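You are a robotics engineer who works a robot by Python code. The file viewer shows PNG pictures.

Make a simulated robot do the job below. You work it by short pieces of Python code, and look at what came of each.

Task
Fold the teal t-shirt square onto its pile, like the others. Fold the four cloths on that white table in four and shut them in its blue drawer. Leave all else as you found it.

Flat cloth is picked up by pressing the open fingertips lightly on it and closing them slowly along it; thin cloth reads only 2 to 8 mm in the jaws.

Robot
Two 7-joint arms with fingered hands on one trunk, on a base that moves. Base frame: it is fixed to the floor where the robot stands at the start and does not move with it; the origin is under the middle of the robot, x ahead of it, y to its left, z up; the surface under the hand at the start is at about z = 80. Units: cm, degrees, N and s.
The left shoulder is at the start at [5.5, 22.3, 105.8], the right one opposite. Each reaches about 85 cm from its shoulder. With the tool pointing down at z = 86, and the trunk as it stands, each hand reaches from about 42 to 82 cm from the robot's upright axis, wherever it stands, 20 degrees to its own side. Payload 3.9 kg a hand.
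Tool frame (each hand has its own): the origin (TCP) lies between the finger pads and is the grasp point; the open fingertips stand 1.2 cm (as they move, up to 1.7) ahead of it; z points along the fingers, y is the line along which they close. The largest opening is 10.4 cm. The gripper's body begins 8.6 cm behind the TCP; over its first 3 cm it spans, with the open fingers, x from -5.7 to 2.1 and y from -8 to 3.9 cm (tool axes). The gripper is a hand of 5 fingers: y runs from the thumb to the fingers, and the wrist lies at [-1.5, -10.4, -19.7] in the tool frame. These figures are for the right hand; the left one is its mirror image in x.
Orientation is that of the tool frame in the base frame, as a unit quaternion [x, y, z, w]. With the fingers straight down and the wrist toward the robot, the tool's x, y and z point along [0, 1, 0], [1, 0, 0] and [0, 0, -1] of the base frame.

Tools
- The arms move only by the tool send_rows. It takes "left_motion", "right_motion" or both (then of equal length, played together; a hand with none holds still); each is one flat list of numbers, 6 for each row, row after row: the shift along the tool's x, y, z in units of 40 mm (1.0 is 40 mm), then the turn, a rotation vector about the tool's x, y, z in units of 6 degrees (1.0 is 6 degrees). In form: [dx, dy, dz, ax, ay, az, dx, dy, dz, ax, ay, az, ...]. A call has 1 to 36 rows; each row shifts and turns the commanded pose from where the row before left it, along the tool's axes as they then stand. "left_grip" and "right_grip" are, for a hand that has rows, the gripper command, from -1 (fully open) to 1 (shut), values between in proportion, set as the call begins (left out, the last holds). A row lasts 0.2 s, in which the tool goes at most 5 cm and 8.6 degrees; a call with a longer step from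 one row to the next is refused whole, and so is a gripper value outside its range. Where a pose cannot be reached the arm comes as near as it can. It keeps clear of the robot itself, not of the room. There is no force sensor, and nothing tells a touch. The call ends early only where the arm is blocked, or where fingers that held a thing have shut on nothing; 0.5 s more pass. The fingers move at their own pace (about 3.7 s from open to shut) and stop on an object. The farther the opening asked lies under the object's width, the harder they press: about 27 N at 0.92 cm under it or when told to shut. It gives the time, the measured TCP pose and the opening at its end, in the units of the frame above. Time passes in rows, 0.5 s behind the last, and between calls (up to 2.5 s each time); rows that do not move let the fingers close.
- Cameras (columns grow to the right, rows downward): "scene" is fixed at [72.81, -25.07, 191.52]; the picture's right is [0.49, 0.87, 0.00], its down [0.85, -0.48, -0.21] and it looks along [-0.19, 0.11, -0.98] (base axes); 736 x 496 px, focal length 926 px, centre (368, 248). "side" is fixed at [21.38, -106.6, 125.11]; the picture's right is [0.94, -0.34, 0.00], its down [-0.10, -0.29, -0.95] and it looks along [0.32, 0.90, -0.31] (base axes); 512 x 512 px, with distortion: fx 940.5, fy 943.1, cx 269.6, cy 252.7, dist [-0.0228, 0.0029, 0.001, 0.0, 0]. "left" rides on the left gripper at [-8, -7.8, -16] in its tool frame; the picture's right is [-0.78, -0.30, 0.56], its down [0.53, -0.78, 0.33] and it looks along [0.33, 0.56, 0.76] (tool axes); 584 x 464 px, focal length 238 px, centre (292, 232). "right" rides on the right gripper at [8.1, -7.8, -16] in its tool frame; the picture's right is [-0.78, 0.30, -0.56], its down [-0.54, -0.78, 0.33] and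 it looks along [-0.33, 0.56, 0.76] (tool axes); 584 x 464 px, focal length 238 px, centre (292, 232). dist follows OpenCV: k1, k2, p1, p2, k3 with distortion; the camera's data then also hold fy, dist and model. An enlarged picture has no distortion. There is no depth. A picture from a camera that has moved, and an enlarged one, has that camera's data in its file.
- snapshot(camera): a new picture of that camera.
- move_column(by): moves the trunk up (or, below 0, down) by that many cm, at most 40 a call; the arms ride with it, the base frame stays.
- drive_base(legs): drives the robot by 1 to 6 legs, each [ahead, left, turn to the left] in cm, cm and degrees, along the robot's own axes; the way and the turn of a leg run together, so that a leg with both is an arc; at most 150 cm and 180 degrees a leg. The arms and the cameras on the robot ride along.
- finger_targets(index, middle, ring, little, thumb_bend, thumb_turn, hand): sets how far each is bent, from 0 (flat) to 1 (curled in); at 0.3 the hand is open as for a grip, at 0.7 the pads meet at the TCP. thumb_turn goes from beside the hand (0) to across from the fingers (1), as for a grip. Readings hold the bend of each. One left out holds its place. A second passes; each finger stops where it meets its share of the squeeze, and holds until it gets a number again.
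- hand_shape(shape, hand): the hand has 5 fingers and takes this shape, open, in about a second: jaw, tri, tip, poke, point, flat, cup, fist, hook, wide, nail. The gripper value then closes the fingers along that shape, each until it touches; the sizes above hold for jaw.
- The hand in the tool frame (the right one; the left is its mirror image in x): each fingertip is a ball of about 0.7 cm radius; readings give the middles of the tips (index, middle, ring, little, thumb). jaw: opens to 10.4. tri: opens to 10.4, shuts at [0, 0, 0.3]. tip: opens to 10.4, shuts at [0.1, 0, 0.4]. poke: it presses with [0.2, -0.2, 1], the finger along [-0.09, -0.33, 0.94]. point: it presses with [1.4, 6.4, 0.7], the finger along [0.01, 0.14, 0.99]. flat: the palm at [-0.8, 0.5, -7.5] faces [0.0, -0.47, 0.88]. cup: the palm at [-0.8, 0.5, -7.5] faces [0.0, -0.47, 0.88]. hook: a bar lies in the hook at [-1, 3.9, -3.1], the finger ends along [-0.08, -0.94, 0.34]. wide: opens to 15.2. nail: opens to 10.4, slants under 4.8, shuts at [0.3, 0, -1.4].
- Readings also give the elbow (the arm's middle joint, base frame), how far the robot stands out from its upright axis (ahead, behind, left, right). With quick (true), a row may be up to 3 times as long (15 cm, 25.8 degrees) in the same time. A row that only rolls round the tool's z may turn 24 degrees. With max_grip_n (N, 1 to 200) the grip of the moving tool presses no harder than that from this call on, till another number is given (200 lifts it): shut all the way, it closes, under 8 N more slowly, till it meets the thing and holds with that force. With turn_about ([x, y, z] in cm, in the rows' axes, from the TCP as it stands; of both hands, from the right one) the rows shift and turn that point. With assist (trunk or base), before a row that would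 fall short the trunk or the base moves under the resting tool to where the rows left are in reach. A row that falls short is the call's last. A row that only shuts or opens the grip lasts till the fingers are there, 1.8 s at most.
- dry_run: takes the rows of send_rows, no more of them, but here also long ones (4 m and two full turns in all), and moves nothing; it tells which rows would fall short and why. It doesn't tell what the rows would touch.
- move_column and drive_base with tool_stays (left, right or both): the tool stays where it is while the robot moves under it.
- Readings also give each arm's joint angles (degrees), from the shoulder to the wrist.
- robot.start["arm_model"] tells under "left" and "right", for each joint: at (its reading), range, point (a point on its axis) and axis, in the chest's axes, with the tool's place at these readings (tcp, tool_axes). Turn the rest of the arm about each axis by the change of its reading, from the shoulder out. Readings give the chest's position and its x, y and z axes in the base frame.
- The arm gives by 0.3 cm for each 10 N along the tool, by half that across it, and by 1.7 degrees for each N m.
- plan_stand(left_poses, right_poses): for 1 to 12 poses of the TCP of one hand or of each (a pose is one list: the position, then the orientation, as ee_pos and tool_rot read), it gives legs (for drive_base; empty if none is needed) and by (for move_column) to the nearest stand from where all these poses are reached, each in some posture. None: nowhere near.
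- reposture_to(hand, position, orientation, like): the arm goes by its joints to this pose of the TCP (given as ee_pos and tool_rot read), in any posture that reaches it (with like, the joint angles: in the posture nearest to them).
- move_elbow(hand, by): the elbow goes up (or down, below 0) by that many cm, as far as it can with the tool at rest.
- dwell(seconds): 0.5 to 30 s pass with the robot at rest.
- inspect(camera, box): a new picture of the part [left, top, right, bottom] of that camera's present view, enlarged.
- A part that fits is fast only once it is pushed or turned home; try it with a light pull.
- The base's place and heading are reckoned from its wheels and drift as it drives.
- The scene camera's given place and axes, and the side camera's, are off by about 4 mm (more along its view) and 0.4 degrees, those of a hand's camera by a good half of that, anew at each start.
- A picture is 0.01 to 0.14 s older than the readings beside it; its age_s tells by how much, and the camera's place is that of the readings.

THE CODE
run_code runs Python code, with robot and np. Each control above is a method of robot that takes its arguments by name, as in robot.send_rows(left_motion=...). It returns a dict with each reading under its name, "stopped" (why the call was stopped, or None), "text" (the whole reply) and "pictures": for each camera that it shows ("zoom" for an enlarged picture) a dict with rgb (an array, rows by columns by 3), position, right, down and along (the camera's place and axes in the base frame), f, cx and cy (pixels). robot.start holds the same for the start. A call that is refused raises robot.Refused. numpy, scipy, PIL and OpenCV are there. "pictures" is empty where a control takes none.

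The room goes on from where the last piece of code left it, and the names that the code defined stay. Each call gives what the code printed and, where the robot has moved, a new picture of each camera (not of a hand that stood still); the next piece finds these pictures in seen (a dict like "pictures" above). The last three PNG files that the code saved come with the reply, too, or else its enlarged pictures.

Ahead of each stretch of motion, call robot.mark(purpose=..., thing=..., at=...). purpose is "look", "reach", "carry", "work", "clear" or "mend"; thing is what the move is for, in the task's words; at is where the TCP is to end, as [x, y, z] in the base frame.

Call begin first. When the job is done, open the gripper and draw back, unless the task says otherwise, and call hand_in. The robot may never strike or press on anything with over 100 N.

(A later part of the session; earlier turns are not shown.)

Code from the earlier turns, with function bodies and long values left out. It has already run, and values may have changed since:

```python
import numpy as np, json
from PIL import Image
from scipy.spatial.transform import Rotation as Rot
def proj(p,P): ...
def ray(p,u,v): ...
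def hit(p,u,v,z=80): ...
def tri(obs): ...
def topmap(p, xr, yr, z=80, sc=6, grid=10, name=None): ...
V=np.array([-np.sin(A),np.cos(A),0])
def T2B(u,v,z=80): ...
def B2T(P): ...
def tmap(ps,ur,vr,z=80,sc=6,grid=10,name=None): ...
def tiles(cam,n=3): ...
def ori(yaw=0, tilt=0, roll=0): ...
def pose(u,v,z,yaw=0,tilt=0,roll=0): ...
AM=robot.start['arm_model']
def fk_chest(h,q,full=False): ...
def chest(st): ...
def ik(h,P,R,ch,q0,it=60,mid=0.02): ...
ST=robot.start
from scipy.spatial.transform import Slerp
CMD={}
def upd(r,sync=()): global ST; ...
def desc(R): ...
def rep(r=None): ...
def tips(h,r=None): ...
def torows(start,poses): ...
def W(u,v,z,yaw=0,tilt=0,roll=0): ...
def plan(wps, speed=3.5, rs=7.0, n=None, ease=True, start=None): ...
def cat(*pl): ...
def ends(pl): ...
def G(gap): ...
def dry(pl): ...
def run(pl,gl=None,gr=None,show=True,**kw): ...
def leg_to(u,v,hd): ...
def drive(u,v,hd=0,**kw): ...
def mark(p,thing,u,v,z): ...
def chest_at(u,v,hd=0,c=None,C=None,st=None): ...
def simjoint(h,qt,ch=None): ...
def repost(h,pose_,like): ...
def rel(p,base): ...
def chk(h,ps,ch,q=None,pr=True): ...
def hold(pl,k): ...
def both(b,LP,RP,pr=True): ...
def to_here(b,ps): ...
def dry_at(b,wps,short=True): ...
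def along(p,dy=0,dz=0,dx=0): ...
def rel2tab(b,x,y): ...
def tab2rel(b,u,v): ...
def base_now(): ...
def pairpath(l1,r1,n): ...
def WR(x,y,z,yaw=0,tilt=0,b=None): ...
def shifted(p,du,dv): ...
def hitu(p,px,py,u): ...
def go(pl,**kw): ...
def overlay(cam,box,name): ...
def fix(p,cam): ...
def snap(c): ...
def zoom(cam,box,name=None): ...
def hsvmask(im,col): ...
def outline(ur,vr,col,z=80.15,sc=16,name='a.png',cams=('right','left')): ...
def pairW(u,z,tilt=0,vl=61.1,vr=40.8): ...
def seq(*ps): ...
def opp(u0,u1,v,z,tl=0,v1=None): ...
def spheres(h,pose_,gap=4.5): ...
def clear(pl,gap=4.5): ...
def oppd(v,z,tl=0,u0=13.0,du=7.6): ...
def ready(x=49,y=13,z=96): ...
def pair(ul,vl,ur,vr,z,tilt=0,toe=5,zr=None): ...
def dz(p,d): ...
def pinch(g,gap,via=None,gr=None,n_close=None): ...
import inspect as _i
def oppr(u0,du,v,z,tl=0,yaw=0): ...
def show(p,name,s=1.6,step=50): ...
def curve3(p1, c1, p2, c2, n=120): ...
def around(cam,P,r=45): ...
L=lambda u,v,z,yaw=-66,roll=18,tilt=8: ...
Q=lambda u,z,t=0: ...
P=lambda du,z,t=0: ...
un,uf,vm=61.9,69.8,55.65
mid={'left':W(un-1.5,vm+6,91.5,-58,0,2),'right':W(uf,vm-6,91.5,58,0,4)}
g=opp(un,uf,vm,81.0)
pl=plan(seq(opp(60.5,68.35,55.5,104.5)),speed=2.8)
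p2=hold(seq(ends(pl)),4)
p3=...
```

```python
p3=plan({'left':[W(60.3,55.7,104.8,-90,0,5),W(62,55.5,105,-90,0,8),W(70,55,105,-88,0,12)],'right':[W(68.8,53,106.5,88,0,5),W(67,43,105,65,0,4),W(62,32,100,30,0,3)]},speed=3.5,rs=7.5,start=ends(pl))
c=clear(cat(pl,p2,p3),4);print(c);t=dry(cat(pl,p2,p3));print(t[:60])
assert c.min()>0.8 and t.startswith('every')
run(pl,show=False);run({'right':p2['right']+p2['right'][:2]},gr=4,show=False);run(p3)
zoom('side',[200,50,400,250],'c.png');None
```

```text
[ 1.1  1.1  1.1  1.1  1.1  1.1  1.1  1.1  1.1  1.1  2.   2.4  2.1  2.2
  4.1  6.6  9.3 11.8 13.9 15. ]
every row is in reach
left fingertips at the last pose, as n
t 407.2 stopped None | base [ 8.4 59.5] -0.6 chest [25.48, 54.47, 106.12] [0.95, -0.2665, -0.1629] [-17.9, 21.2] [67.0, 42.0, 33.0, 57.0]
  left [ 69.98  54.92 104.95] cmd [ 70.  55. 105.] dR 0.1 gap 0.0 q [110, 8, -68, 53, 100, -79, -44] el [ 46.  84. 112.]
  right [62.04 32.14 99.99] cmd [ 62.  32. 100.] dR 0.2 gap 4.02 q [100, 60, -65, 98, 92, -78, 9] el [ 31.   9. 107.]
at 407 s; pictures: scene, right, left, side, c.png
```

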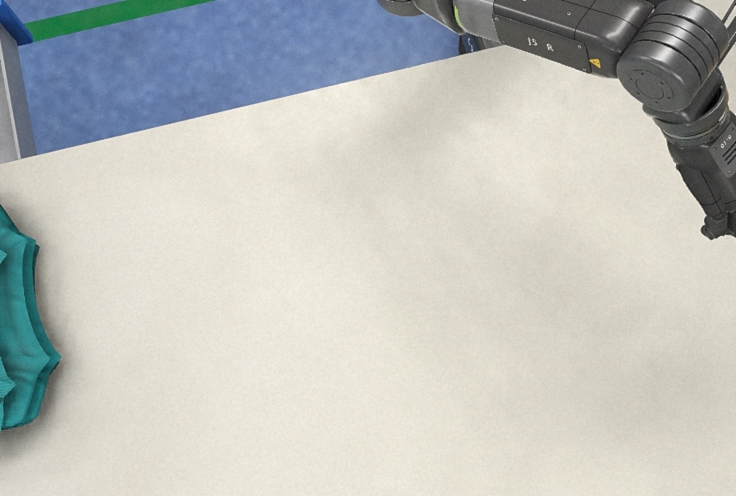

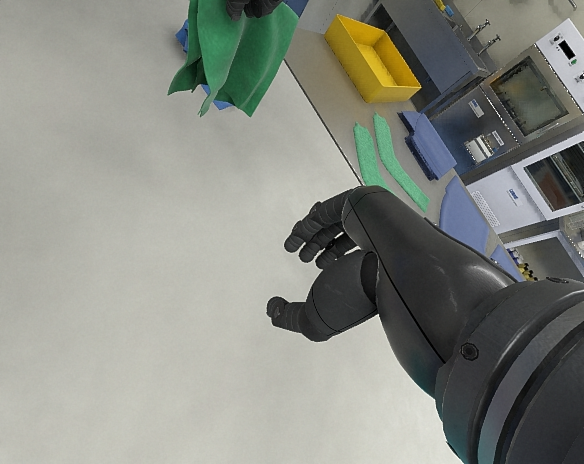

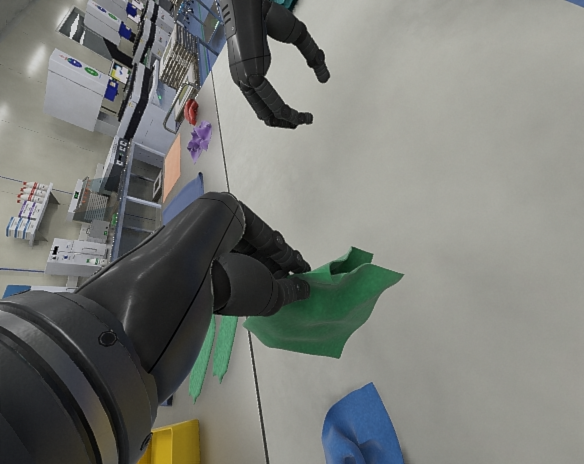

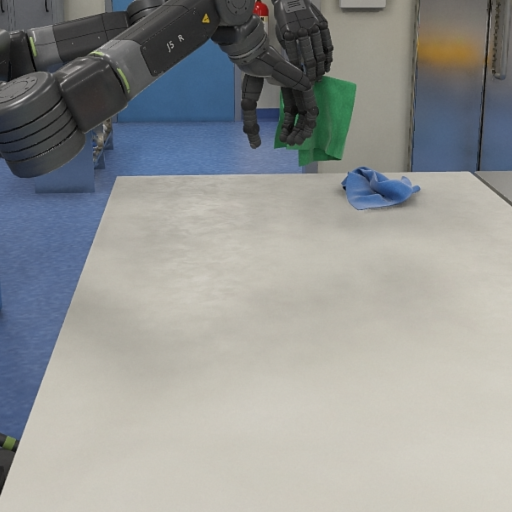

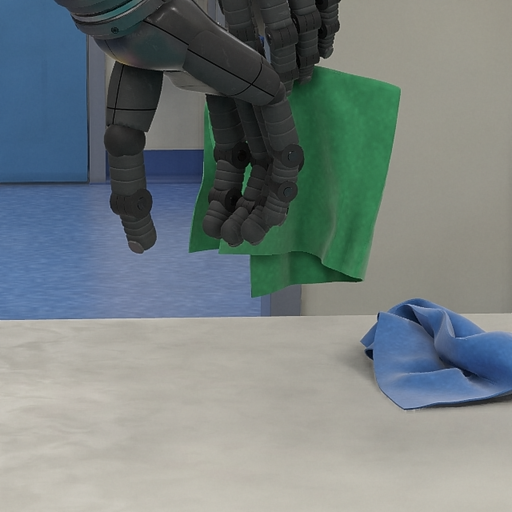

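```python
zR=zoom('right',[150,0,310,127]);zL=zoom('left',[240,230,410,365]);zS=zoom('side',[260,65,365,170])
show(zR,'a.png');show(zL,'b.png');show(zS,'c.png')
```

```text
at 408 s; pictures: a.png, b.png, c.png
```

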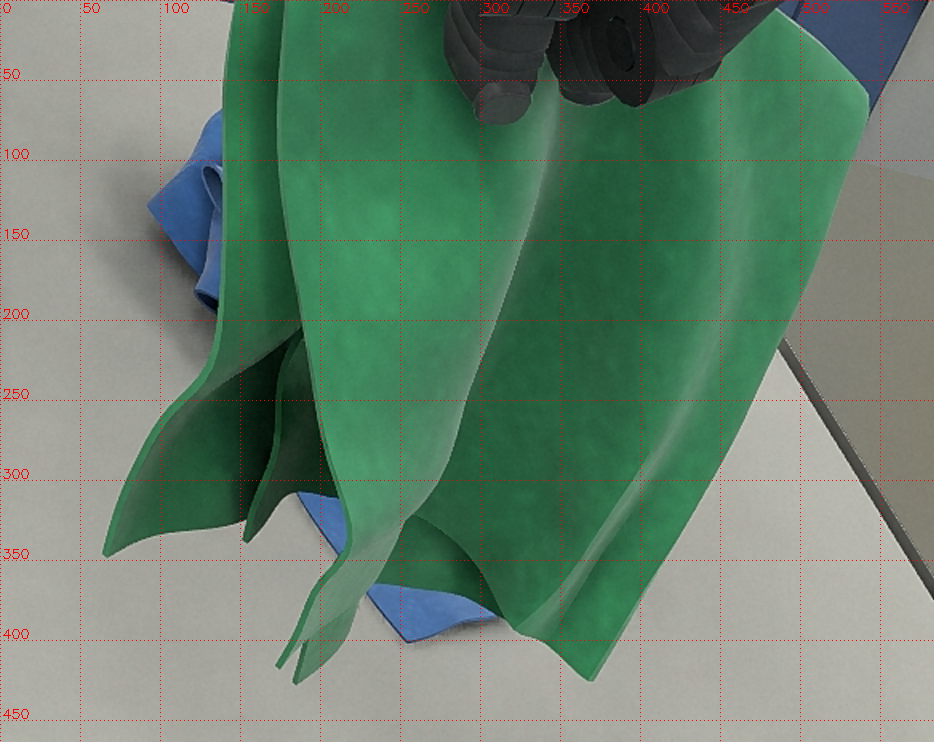

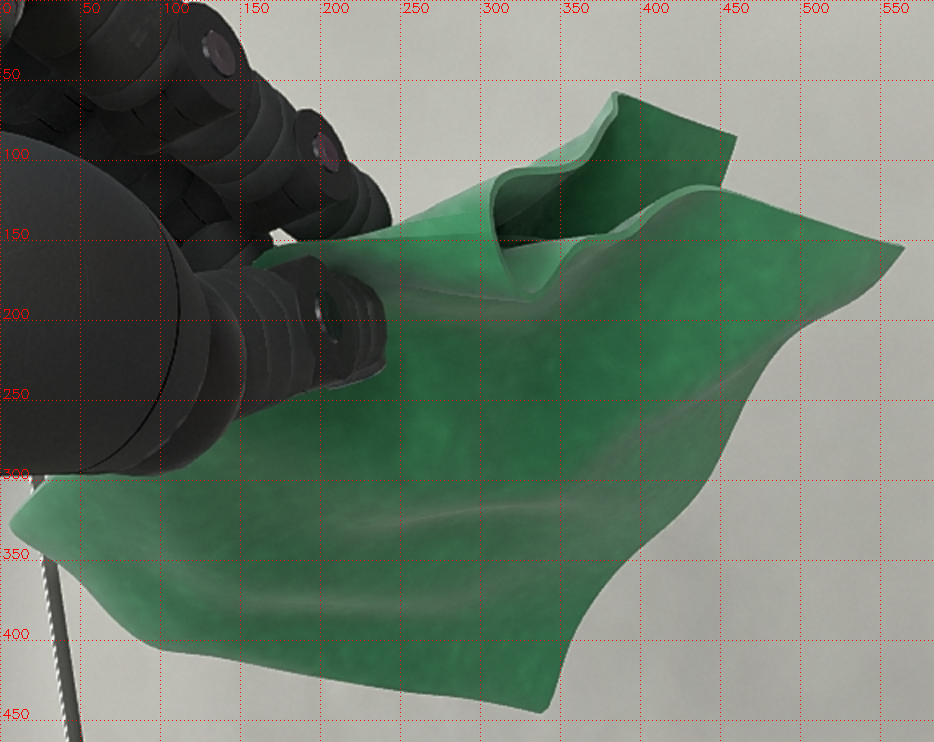

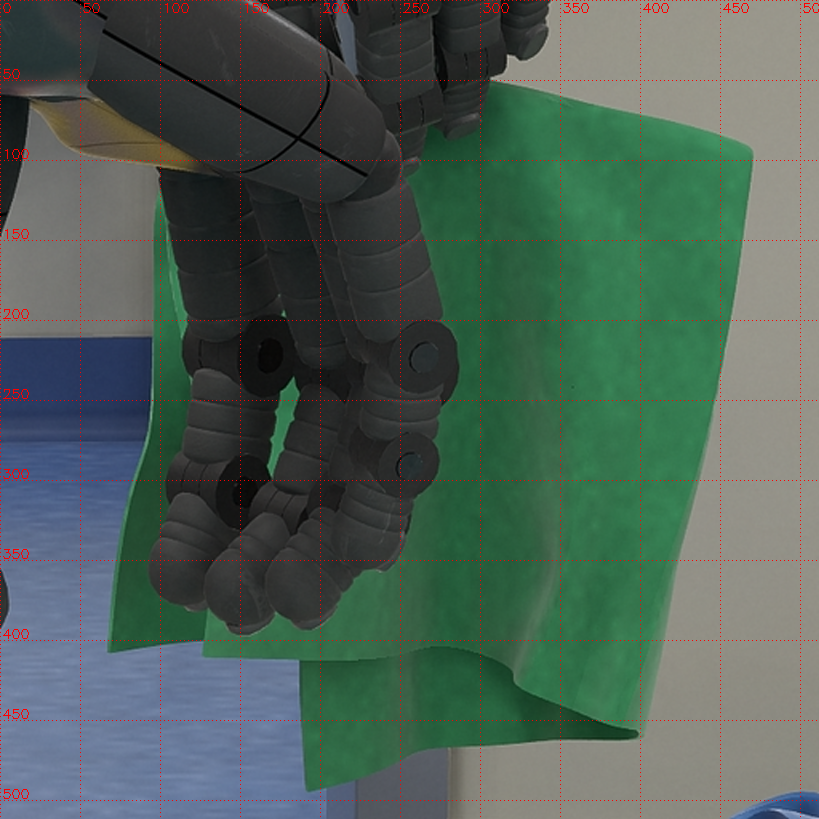

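```python
OL,e1=tri([(zL,564,154),(zR,65,346)]);OR_,e2=tri([(zL,460,85),(zR,173,416)]);FR,e3=tri([(zR,369,425),(zS,400,460)])
print('outer left',B2T(OL).round(2),e1,'outer right',B2T(OR_).round(2),e2)
for X,px in[(OL,(68,407)),(OR_,(127,410))]:
    d=ray(zS,*px);P0=zS['position'];Y=P0+d*((X-P0)@V)/(d@V);print('side says',B2T(Y).round(2),'offset',B2T(X-Y).round(2))
d=ray(zS,127,410);P0=zS['position'];off=OR_-(P0+d*((OR_-P0)@V)/(d@V))
zS2=dict(zS);zS2['position']=zS['position']+off
for nm,a,b_ in[('tab',(185,427),(192,494)),('tab edge',(222,372),(262,469)),('crease end',(369,425),(400,460)),('outer edge',(257,322),(278,404))]:
    X,e=tri([(zR,*a),(zS2,*b_)]);print(nm,B2T(X).round(2),e)
print(tips('left'))
```

```text
outer left [65.48 55.65 93.65] [np.float64(0.08), np.float64(0.08)] outer right [67.09 52.36 94.16] [np.float64(0.08), np.float64(0.08)]
side says [61.25 55.65 93.66] offset [ 4.23  0.   -0.01]
side says [62.95 52.36 94.2 ] offset [ 4.14  0.   -0.04]
tab [69.61 54.52 90.83] [np.float64(0.09), np.float64(0.09)]
tab edge [72.2  56.36 91.24] [np.float64(0.06), np.float64(0.06)]
crease end [76.32 52.53 92.26] [np.float64(0.02), np.float64(0.02)]
outer edge [72.76 56.16 93.62] [np.float64(0.16), np.float64(0.16)]
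[[ 69.46  54.42 104.36]
 [ 71.28  54.67 104.75]
 [ 72.73  54.93 105.33]
 [ 74.    54.93 107.01]
 [ 70.16  55.87 104.47]]
at 408 s; pictures: none, as the robot has not moved
```

```python
gT=W(70.8,55.4,92.4,-54,0,95)
def back(p,d,dz_=0): return (p[0]-d*p[1].apply([0,0,1])+np.array([0,0,dz_]),p[1])
def mixR(a,b,t): return Slerp([0,1],Rot.concatenate([a[1],b[1]]))(t)
v1=(T2B(60.5,42,95),mixR(CMD['right'],gT,0.6))
pl=plan({'right':[v1,back(gT,8,-0.5),back(gT,2.5,-0.5),gT]},speed=3.2,rs=7.8)
print(len(pl['right']),clear(pl,4));print(dry(pl))
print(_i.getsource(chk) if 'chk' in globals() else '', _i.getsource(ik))
```

```text
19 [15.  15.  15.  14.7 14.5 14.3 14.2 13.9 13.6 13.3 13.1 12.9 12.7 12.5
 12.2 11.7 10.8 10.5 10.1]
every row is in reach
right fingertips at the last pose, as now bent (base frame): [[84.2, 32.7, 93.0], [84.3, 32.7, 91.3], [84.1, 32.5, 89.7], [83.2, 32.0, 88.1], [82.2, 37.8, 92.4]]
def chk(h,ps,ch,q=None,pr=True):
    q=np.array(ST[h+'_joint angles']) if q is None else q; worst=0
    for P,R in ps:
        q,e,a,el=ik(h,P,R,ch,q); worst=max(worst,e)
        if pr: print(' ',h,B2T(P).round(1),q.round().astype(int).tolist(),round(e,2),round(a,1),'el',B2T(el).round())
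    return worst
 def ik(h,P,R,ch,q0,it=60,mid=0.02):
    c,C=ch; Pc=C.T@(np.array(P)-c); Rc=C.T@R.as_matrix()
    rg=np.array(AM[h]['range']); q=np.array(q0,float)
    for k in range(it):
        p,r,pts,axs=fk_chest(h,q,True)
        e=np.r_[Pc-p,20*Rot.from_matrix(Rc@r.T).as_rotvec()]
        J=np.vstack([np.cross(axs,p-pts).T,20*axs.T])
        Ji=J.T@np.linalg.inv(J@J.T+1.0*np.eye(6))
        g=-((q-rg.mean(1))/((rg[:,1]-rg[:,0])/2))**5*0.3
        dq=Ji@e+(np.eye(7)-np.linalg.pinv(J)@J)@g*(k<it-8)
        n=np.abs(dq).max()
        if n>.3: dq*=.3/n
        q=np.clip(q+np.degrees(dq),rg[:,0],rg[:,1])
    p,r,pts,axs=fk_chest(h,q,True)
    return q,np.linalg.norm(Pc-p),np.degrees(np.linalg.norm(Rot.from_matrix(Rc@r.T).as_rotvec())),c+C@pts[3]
at 408 s; pictures: scene, side
```

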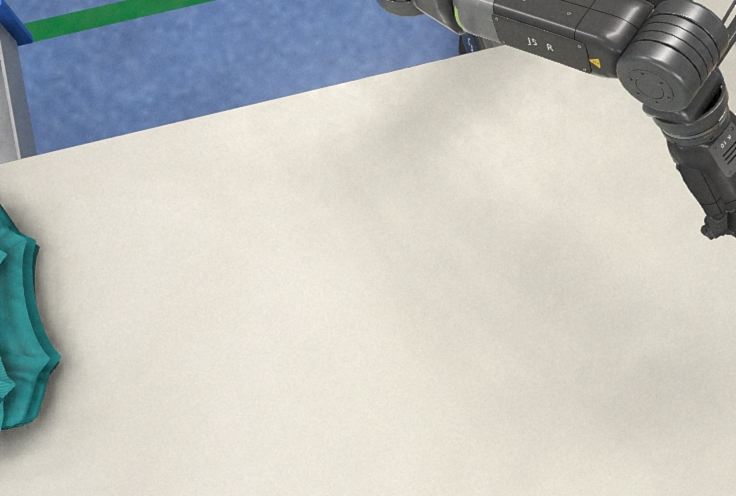

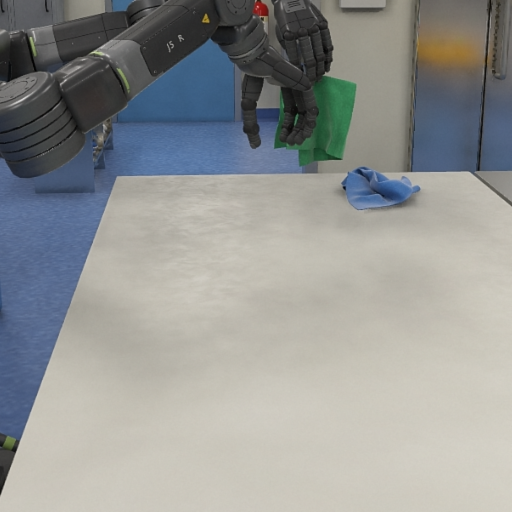

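```python
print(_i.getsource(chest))
chk('right',pl['right'][::3]+[gT],chest())
print(AM['right']['range'])
```

```text
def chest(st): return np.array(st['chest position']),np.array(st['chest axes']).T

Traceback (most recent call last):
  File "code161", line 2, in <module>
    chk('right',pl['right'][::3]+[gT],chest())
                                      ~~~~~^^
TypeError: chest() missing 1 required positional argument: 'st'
at 408 s; pictures: none, as the robot has not moved
```

```python
chk('right',pl['right'][::3]+[gT],chest(ST))
print(AM['right']['range'])
```

```text
right [61.9 32.6 99.7] [100, 62, -66, 100, 92, -74, 12] 0.0 0.0 el [ 31.   9. 106.]
  right [61.2 35.7 98.1] [85, 70, -58, 112, 86, -55, 34] 0.0 0.0 el [ 26.   7. 103.]
  right [60.7 39.  96.5] [69, 74, -54, 124, 60, -36, 72] 0.0 0.0 el [ 23.   6. 101.]
  right [60.5 42.5 94.7] [28, 52, -19, 132, 25, -45, 95] 0.0 0.0 el [22. 12. 87.]
  right [61.7 46.7 92.4] [14, 14, -13, 131, -1, -43, 92] 0.0 0.0 el [18. 30. 74.]
  right [65.  51.3 91.2] [13, -4, -20, 118, -38, -34, 122] 0.0 0.0 el [18. 40. 73.]
  right [70.8 55.4 92.4] [25, -7, -23, 105, -45, -37, 130] 0.0 0.0 el [24. 42. 75.]
  right [70.8 55.4 92.4] [25, -7, -23, 105, -45, -37, 130] 0.0 0.0 el [24. 42. 75.]
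[[-66.0, 170.0], [-23.0, 147.0], [-147.0, 147.0], [2.0, 144.0], [-164.0, 164.0], [-115.0, 115.0], [-172.0, 172.0]]
at 408 s; pictures: none, as the robot has not moved
```

```python
for roll,yaw in[(65,-54),(55,-54),(55,-45),(45,-45)]:
    gT=W(70.8,55.35,92.5,yaw,0,roll)
    v1=(T2B(61.5,42.5,98),mixR(CMD['right'],gT,0.6))
    pl=plan({'right':[v1,back(gT,8,-1.5),back(gT,2.5,-0.7),gT]},speed=3.2,rs=7.8)
    print(roll,yaw,len(pl['right']),clear(pl,4).min(),dry(pl)[:22])
    q=np.array(ST['right_joint angles']);els=[]
    for P_,R_ in pl['right']:
        q,e,a,el=ik('right',P_,R_,chest(ST),q);els.append(B2T(el))
    els=np.array(els);print('  ',els[els[:,2].argmin()].round(),els[-1].round(),q.round())
```

```text
65 -54 17 6.6 every row is in reach

   [30. 36. 77.] [34. 37. 79.] [ 43.   1. -32. 110. -21. -79. 107.]
55 -54 16 5.0 every row is in reach

   [35. 38. 80.] [36. 38. 81.] [ 49.   0. -33. 107. -17. -91. 102.]
55 -45 15 4.9 every row is in reach

   [36. 33. 82.] [37. 34. 82.] [ 51.   8. -34. 109.  -3. -86. 100.]
45 -45 15 3.3 every row is in reach

   [41. 29. 89.] [41. 29. 89.] [ 66.  16. -49. 105.  11. -94. 110.]
at 408 s; pictures: scene, side
```

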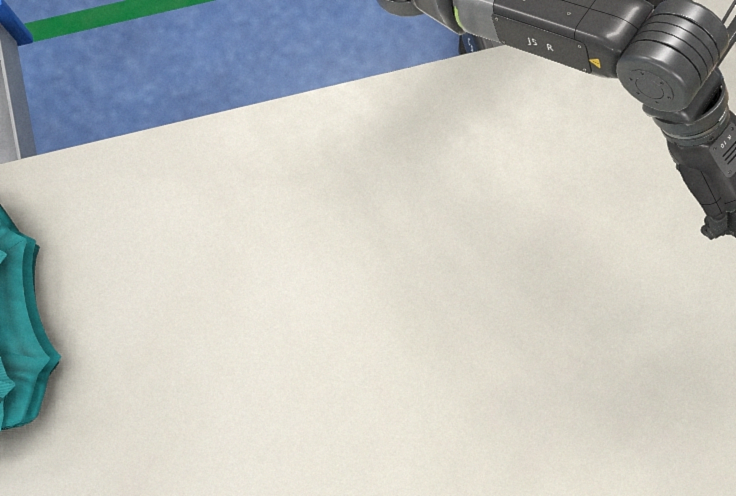

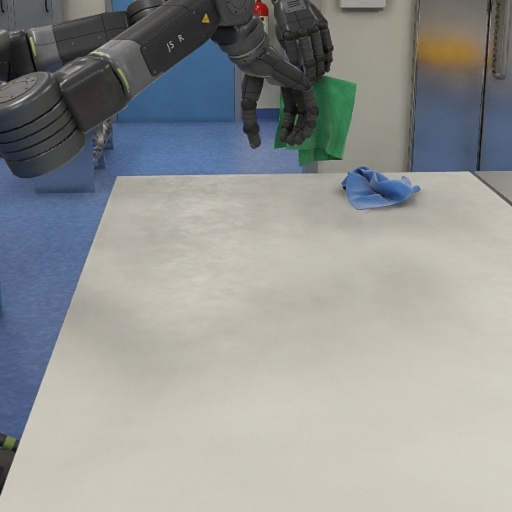

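```python
mark('mend','green cloth',70,55,123)
r=robot.move_column(by=18);upd(r,('left','right'));rep(r)
zR=zoom('right',[150,0,310,127]);zL=zoom('left',[240,230,410,365])
show(zR,'a.png');show(zL,'b.png')
```

```text
t 411.1 stopped None | base [ 8.4 59.5] -0.6 chest [21.15, 55.63, 124.52] [0.9627, -0.2703, -0.0073] [-35.9, 3.2] [67.0, 33.0, 28.0, 54.0]
  left [ 70.09  54.87 122.9 ] cmd [ 70.09  54.87 122.9 ] dR 0.0 gap 0.0 q [96, -7, -34, 29, 67, -90, -59] el [ 42.  76. 130.]
  right [ 62.02  32.08 117.93] cmd [ 62.02  32.08 117.93] dR 0.0 gap 4.02 q [76, 47, -42, 88, 78, -89, 3] el [ 32.  14. 120.]
at 411 s; pictures: scene, right, left, side, a.png, b.png
```

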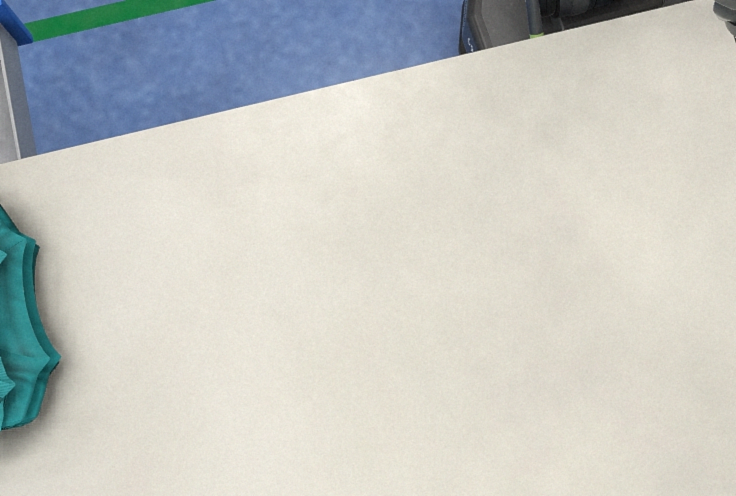

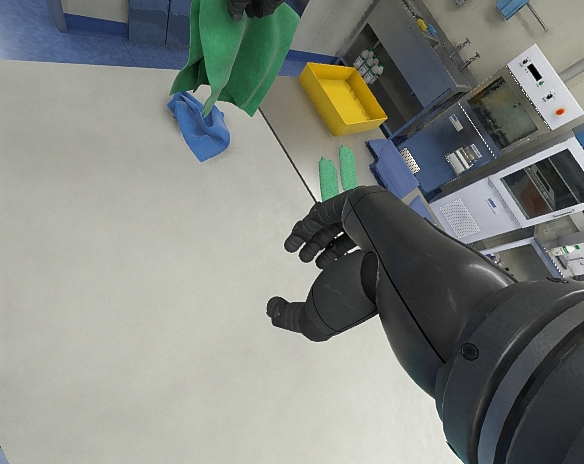

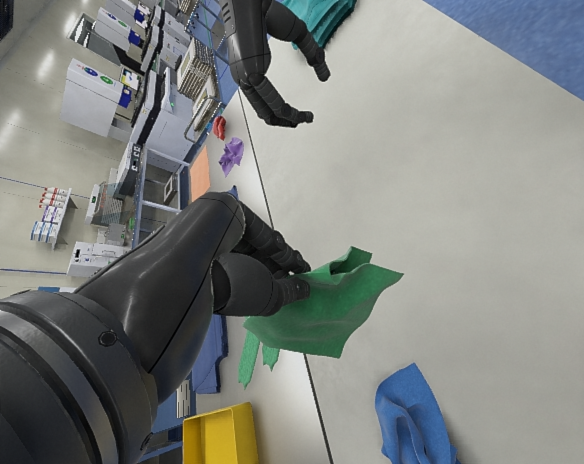

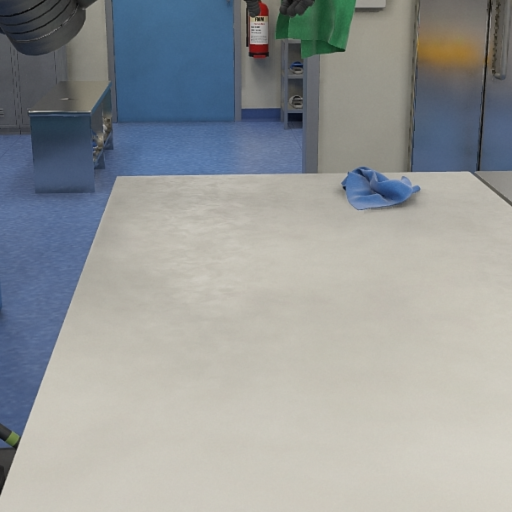

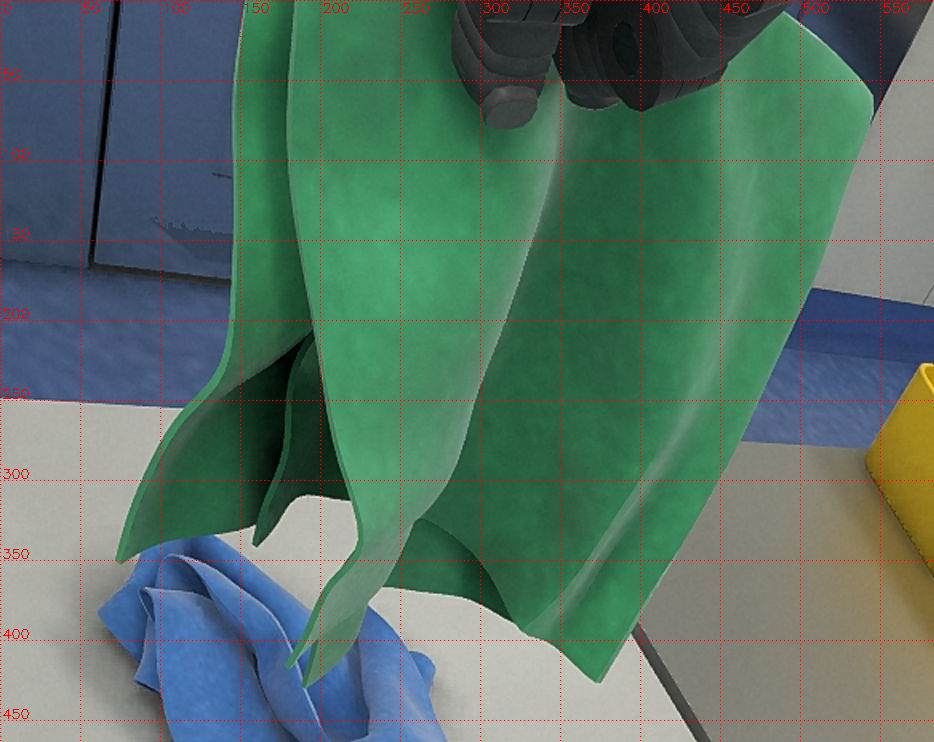

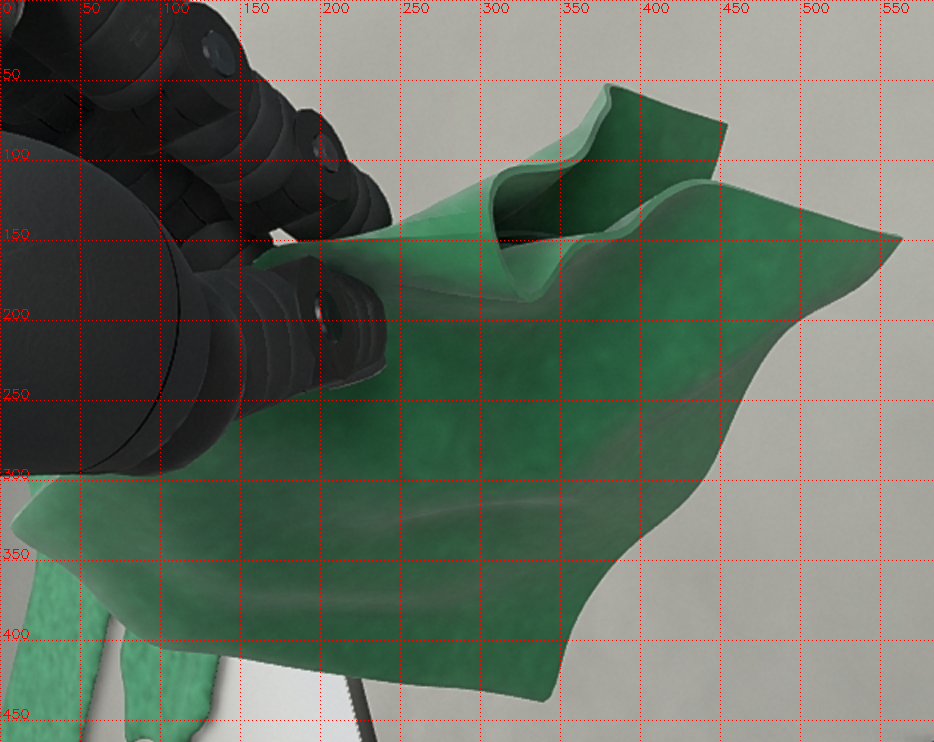

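```python
gT=W(70.9,55.2,110.3,-54,0,88)
v1=(T2B(60.5,42,113),mixR(CMD['right'],gT,0.6))
pl=plan({'right':[v1,back(gT,9,-0.8),back(gT,5.5,-0.7)]},speed=3.2,rs=7.8)
print(clear(pl,4).min())
mark('mend','green cloth',70.9,55.2,110.3)
go(pl)
zR=around('right',(70,54.5,110),60);zS=zoom('side',[265,0,365,100]);show(zR,'a.png');show(zS,'b.png')
```

```text
10.7
t 415.5 stopped None | base [ 8.4 59.5] -0.6 chest [21.12, 55.8, 124.49] [0.9627, -0.2704, -0.0067] [-35.9, 3.2] [67.0, 33.0, 28.0, 30.0]
  left [ 70.05  54.94 123.01] cmd [ 70.09  54.87 122.9 ] dR 0.1 gap 0.0 q [96, -7, -34, 28, 67, -90, -59] el [ 42.  76. 130.]
  right [ 66.59  52.03 109.82] cmd [ 66.45  51.97 109.79] dR 0.3 gap 4.02 q [19, 4, -26, 109, -34, -46, 127] el [21. 36. 94.]
at 416 s; pictures: scene, right, side, a.png, b.png
```

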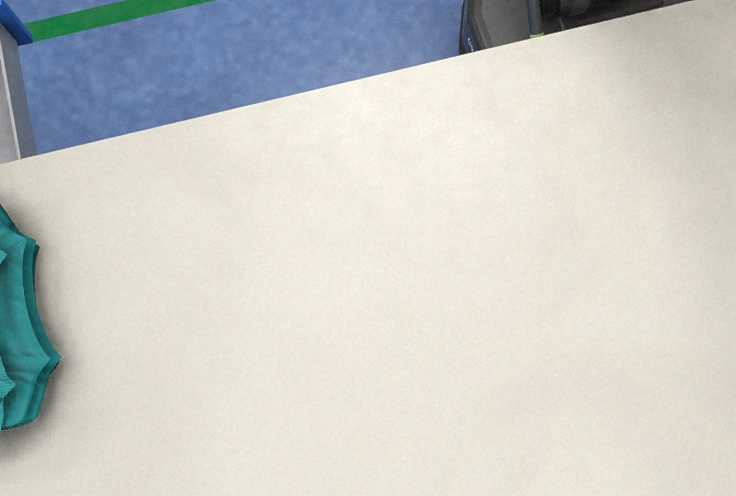

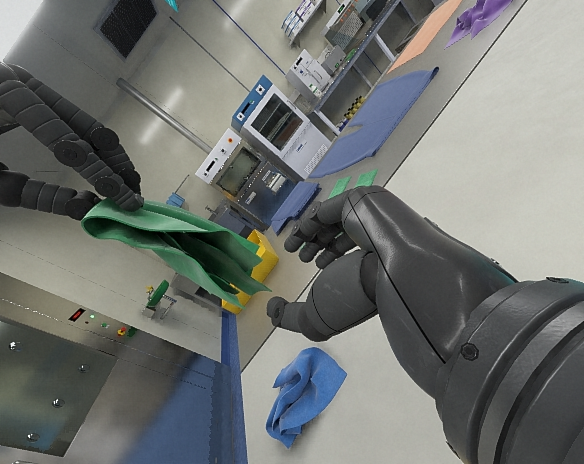

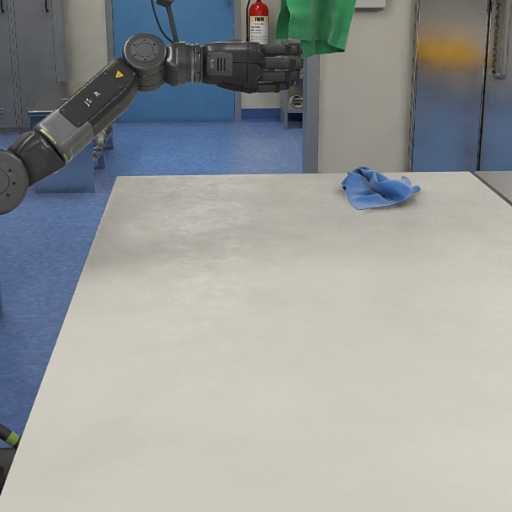

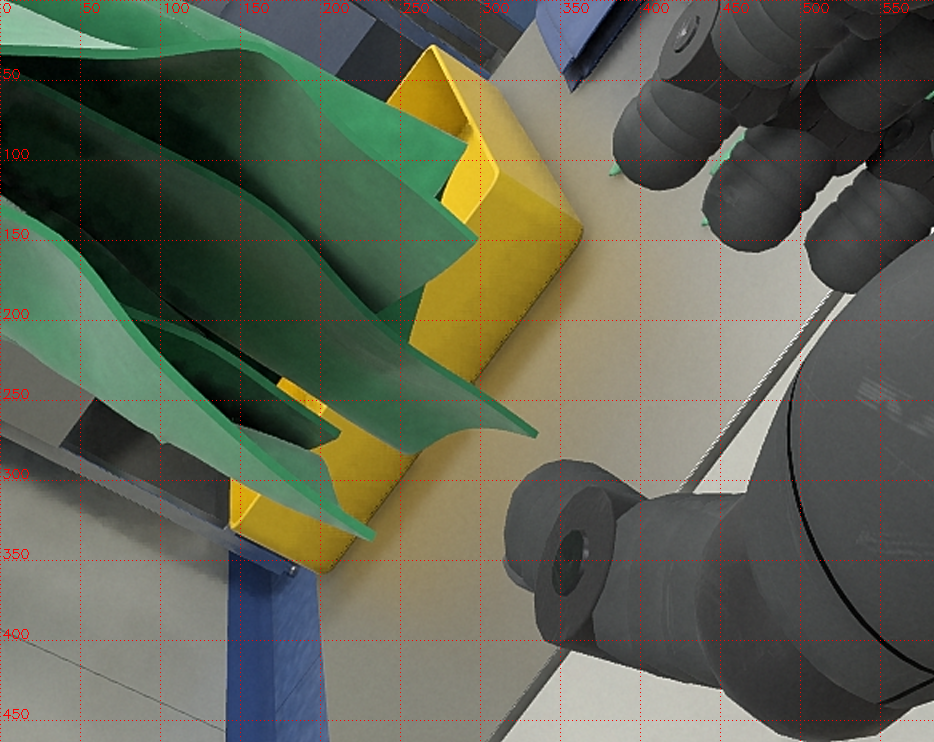

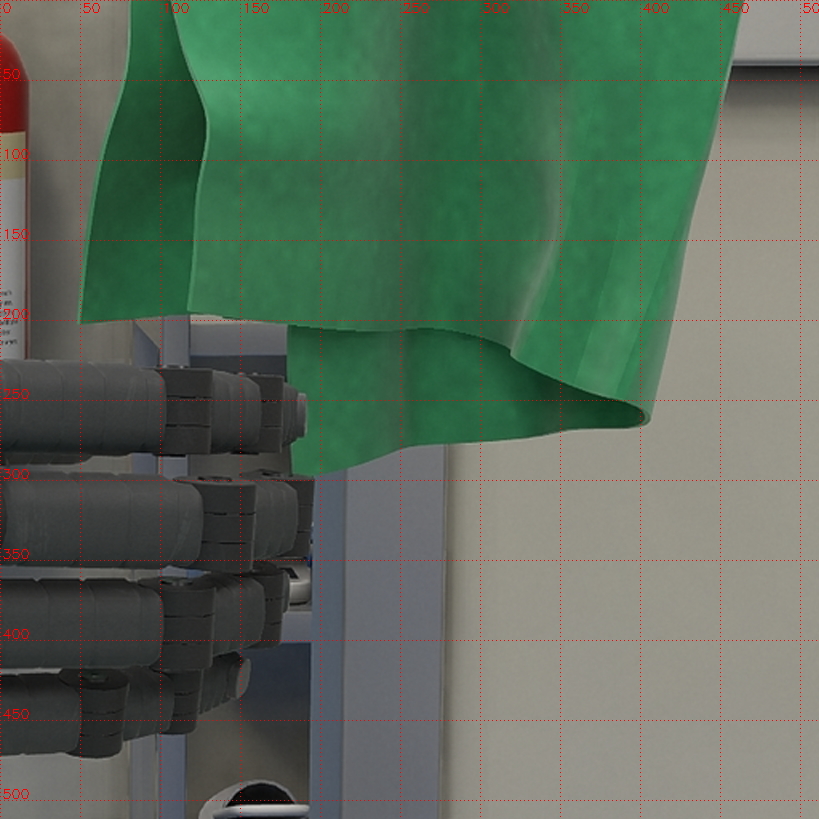

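```python
zS2=dict(zS);zS2['position']=zS['position']+off
for nm,a,b_ in[('tab',(335,271),(183,301)),('tab edge',(255,283),(255,279)),('outer right',(298,149),(117,194)),('outer left',(232,336),(50,201))]:
    X,e=tri([(zR,*a),(zS2,*b_)]);print(nm,B2T(X).round(2),e)
print(tips('right'));print(proj(zS2,[T2B(*t) for t in tips('right')])[0].round())
d=ray(zR,212,271);print([B2T(zR['position']+d*t).round(1) for t in(20,22,24,26)])
```

```text
tab [ 69.7   54.71 108.51] [np.float64(0.21), np.float64(0.21)]
tab edge [ 72.21  56.75 108.99] [np.float64(0.25), np.float64(0.25)]
outer right [ 67.33  52.26 112.  ] [np.float64(0.18), np.float64(0.18)]
outer left [ 65.56  55.67 111.49] [np.float64(0.17), np.float64(0.17)]
[[ 68.45  50.08 110.39]
 [ 68.46  50.09 108.77]
 [ 68.27  49.72 107.12]
 [ 67.32  48.85 105.71]
 [ 65.16  54.48 109.77]]
[[163. 249.]
 [162. 303.]
 [157. 359.]
 [128. 410.]
 [ 42. 256.]]
[array([ 67.3,  55.3, 112.2]), array([ 69.1,  55.9, 111.5]), array([ 70.9,  56.5, 110.9]), array([ 72.7,  57.2, 110.3])]
at 416 s; pictures: none, as the robot has not moved
```

```python
gT=W(70.85,55.55,110.2,-53,0,88)
pl=plan({'right':[back(gT,2,-0.3),gT]},speed=2.2)
go(pl,show=False)
run(hold({'right':[gT]},8),gr=0,max_grip_n=8)
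print(np.array(ST['right_fingertips']))
zR=around('right',(71,55.5,110.5),50);zS=zoom('side',[265,0,365,100]);Image.fromarray(zR['rgb']).save('a.png');Image.fromarray(zS['rgb']).save('b.png')
```

```text
t 420.8 stopped None | base [ 8.4 59.5] -0.6 chest [21.15, 55.81, 124.54] [0.9627, -0.2704, -0.0068] [-35.9, 3.2] [67.0, 33.0, 28.0, 31.0]
  left [ 70.07  54.97 122.96] cmd [ 70.09  54.87 122.9 ] dR 0.0 gap 0.0 q [96, -7, -34, 28, 67, -90, -59] el [ 42.  76. 130.]
  right [ 70.97  55.65 110.24] cmd [ 70.85  55.55 110.2 ] dR 0.3 gap 0.0 q [31, 6, -35, 97, -36, -49, 139] el [27. 35. 97.]
[[ 0.78  0.11  0.29]
 [-1.09 -0.03  0.41]
 [-2.75 -0.06  0.02]
 [-4.2   0.21 -1.31]
 [-0.02 -1.03  0.37]]
at 421 s; pictures: scene, right, side, a.png, b.png
```

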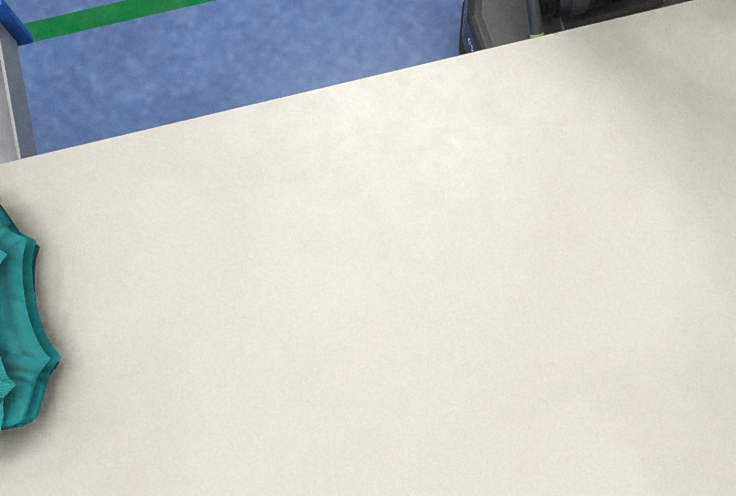

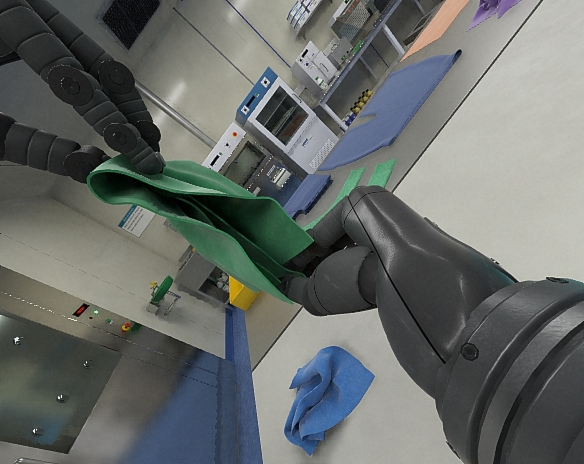

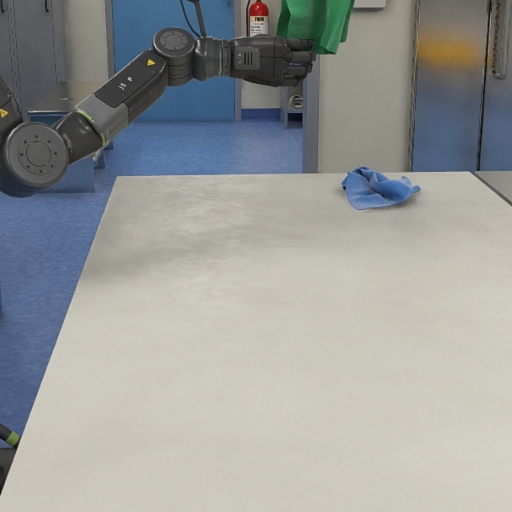

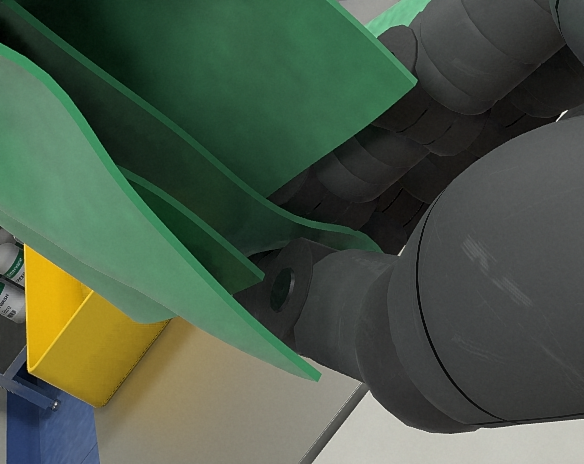

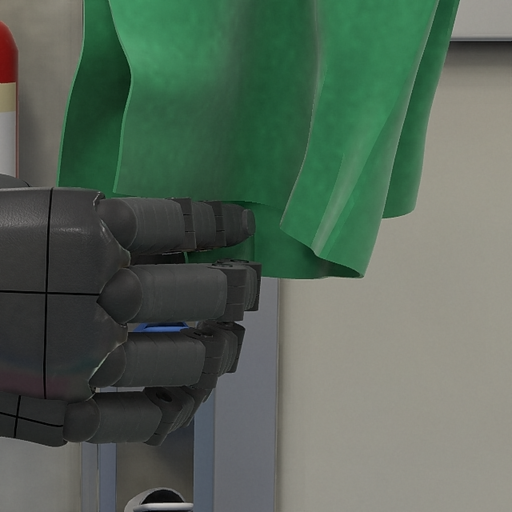

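```python
wp={'left':[W(70.5,62,120,-85,0,14),W(69.5,65.5,117,-80,0,15)],'right':[W(66.5,55,113.5,-52,0,72),W(63.5,55.5,118,-48,0,55)]}
pl=plan(wp,speed=2.6)
print(clear(pl,1),[round(np.linalg.norm(a[0]-b[0]),1) for a,b in zip(pl['left'],pl['right'])]);print(dry(pl)[:100])
p3=plan({'left':[W(67,70,118,-72,0,15),W(55,78,112,-20,0,-10)],'right':[W(62.5,54,118.5,-42,0,45),W(60,50,118.5,-10,0,15)]},speed=3.5,start=ends(pl))
print(clear(p3,4));print(dry(cat(pl,p3))[:100])
```

```text
[9.2 7.9 7.3 7.  6.6 6.5 6.1] [np.float64(11.9), np.float64(10.8), np.float64(10.4), np.float64(10.4), np.float64(10.7), np.float64(11.3), np.float64(11.7)]
every row is in reach
left fingertips at the last pose, as now bent (base frame): [[83.5, 44.7, 116.
[ 7.5  9.7 11.6 13.7 15.7 16.9 17.5 17.8 17.9 17.8 17.5 17.3]
every row is in reach
left fingertips at the last pose, as now bent (base frame): [[73.3, 60.1, 111.
at 424 s; pictures: scene, side
```

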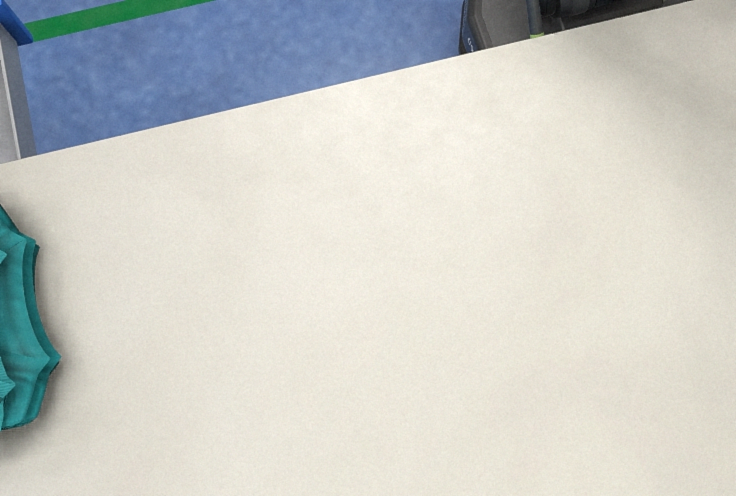

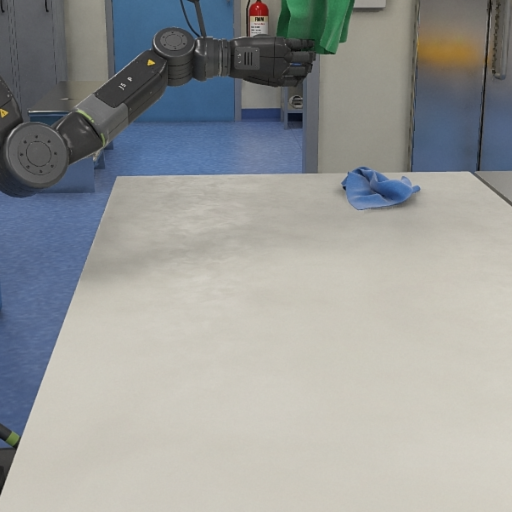

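```python
mark('mend','green cloth',60,50,118.5)
p3=plan({'left':[W(67,70,118,-72,0,15),W(53,75,108,-10,0,-20)],'right':[W(62.5,54,118.5,-42,0,45),W(60,50,118.5,-10,0,15)]},speed=3.5,start=ends(pl))
t=dry(cat(pl,p3));assert t.startswith('every') and clear(p3,4).min()>1
run(pl,show=False);run(hold({'left':[CMD['left']]},5),gl=4,show=False);run(p3)
zoom('side',[170,0,400,230],'c.png');None
```

```text
t 432.2 stopped None | base [ 8.4 59.5] -0.6 chest [21.09, 55.94, 124.55] [0.9627, -0.2704, -0.0061] [-35.9, 3.2] [56.0, 33.0, 52.0, 44.0]
  left [ 52.76  75.09 108.03] cmd [ 53.  75. 108.] dR 0.4 gap 3.97 q [43, 42, -25, 122, 59, -90, 46] el [ 28. 103. 108.]
  right [ 60.06  50.13 118.49] cmd [ 60.   50.  118.5] dR 0.4 gap 0.0 q [77, 27, -48, 104, 50, -103, 70] el [ 39.  23. 119.]
at 432 s; pictures: scene, right, left, side, c.png
```

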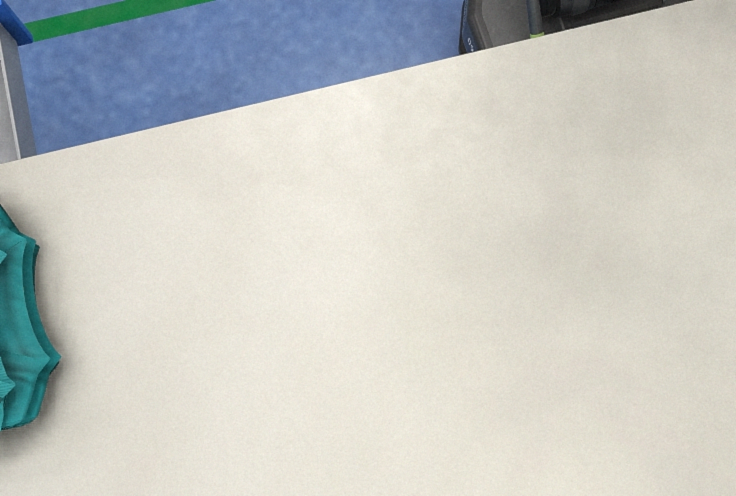

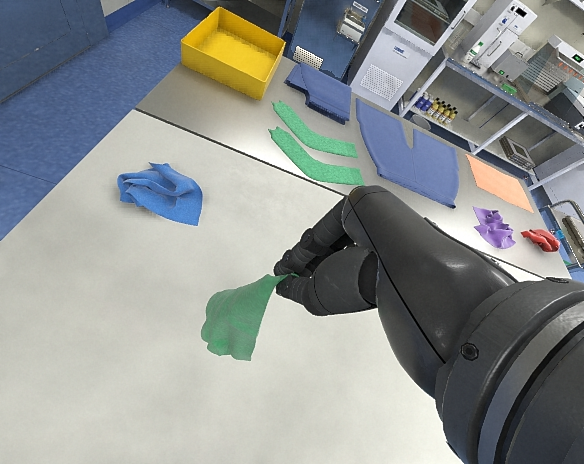

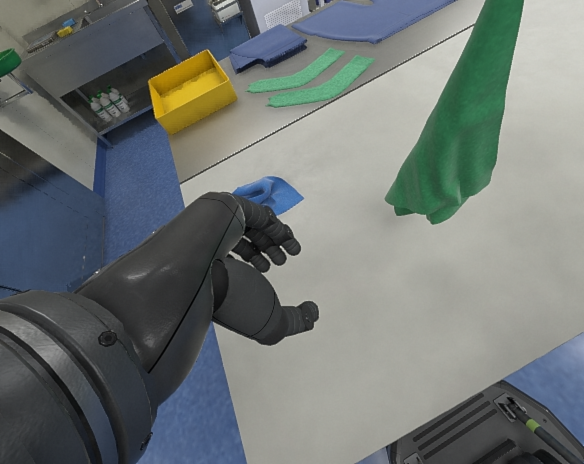

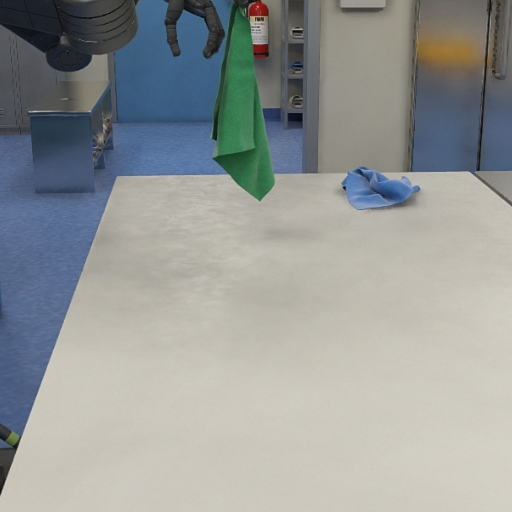

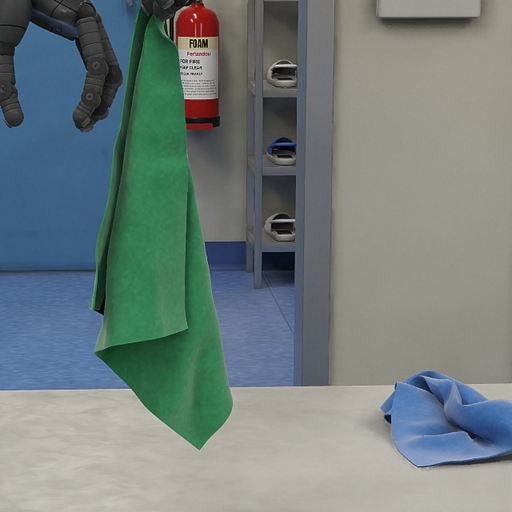

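```python
zR=zoom('right',[180,265,310,368]);zL=zoom('left',[370,115,520,234]);zS=zoom('side',[195,95,305,205])
show(zR,'a.png');show(zL,'b.png');show(zS,'c.png')
```

```text
at 435 s; pictures: a.png, b.png, c.png
```

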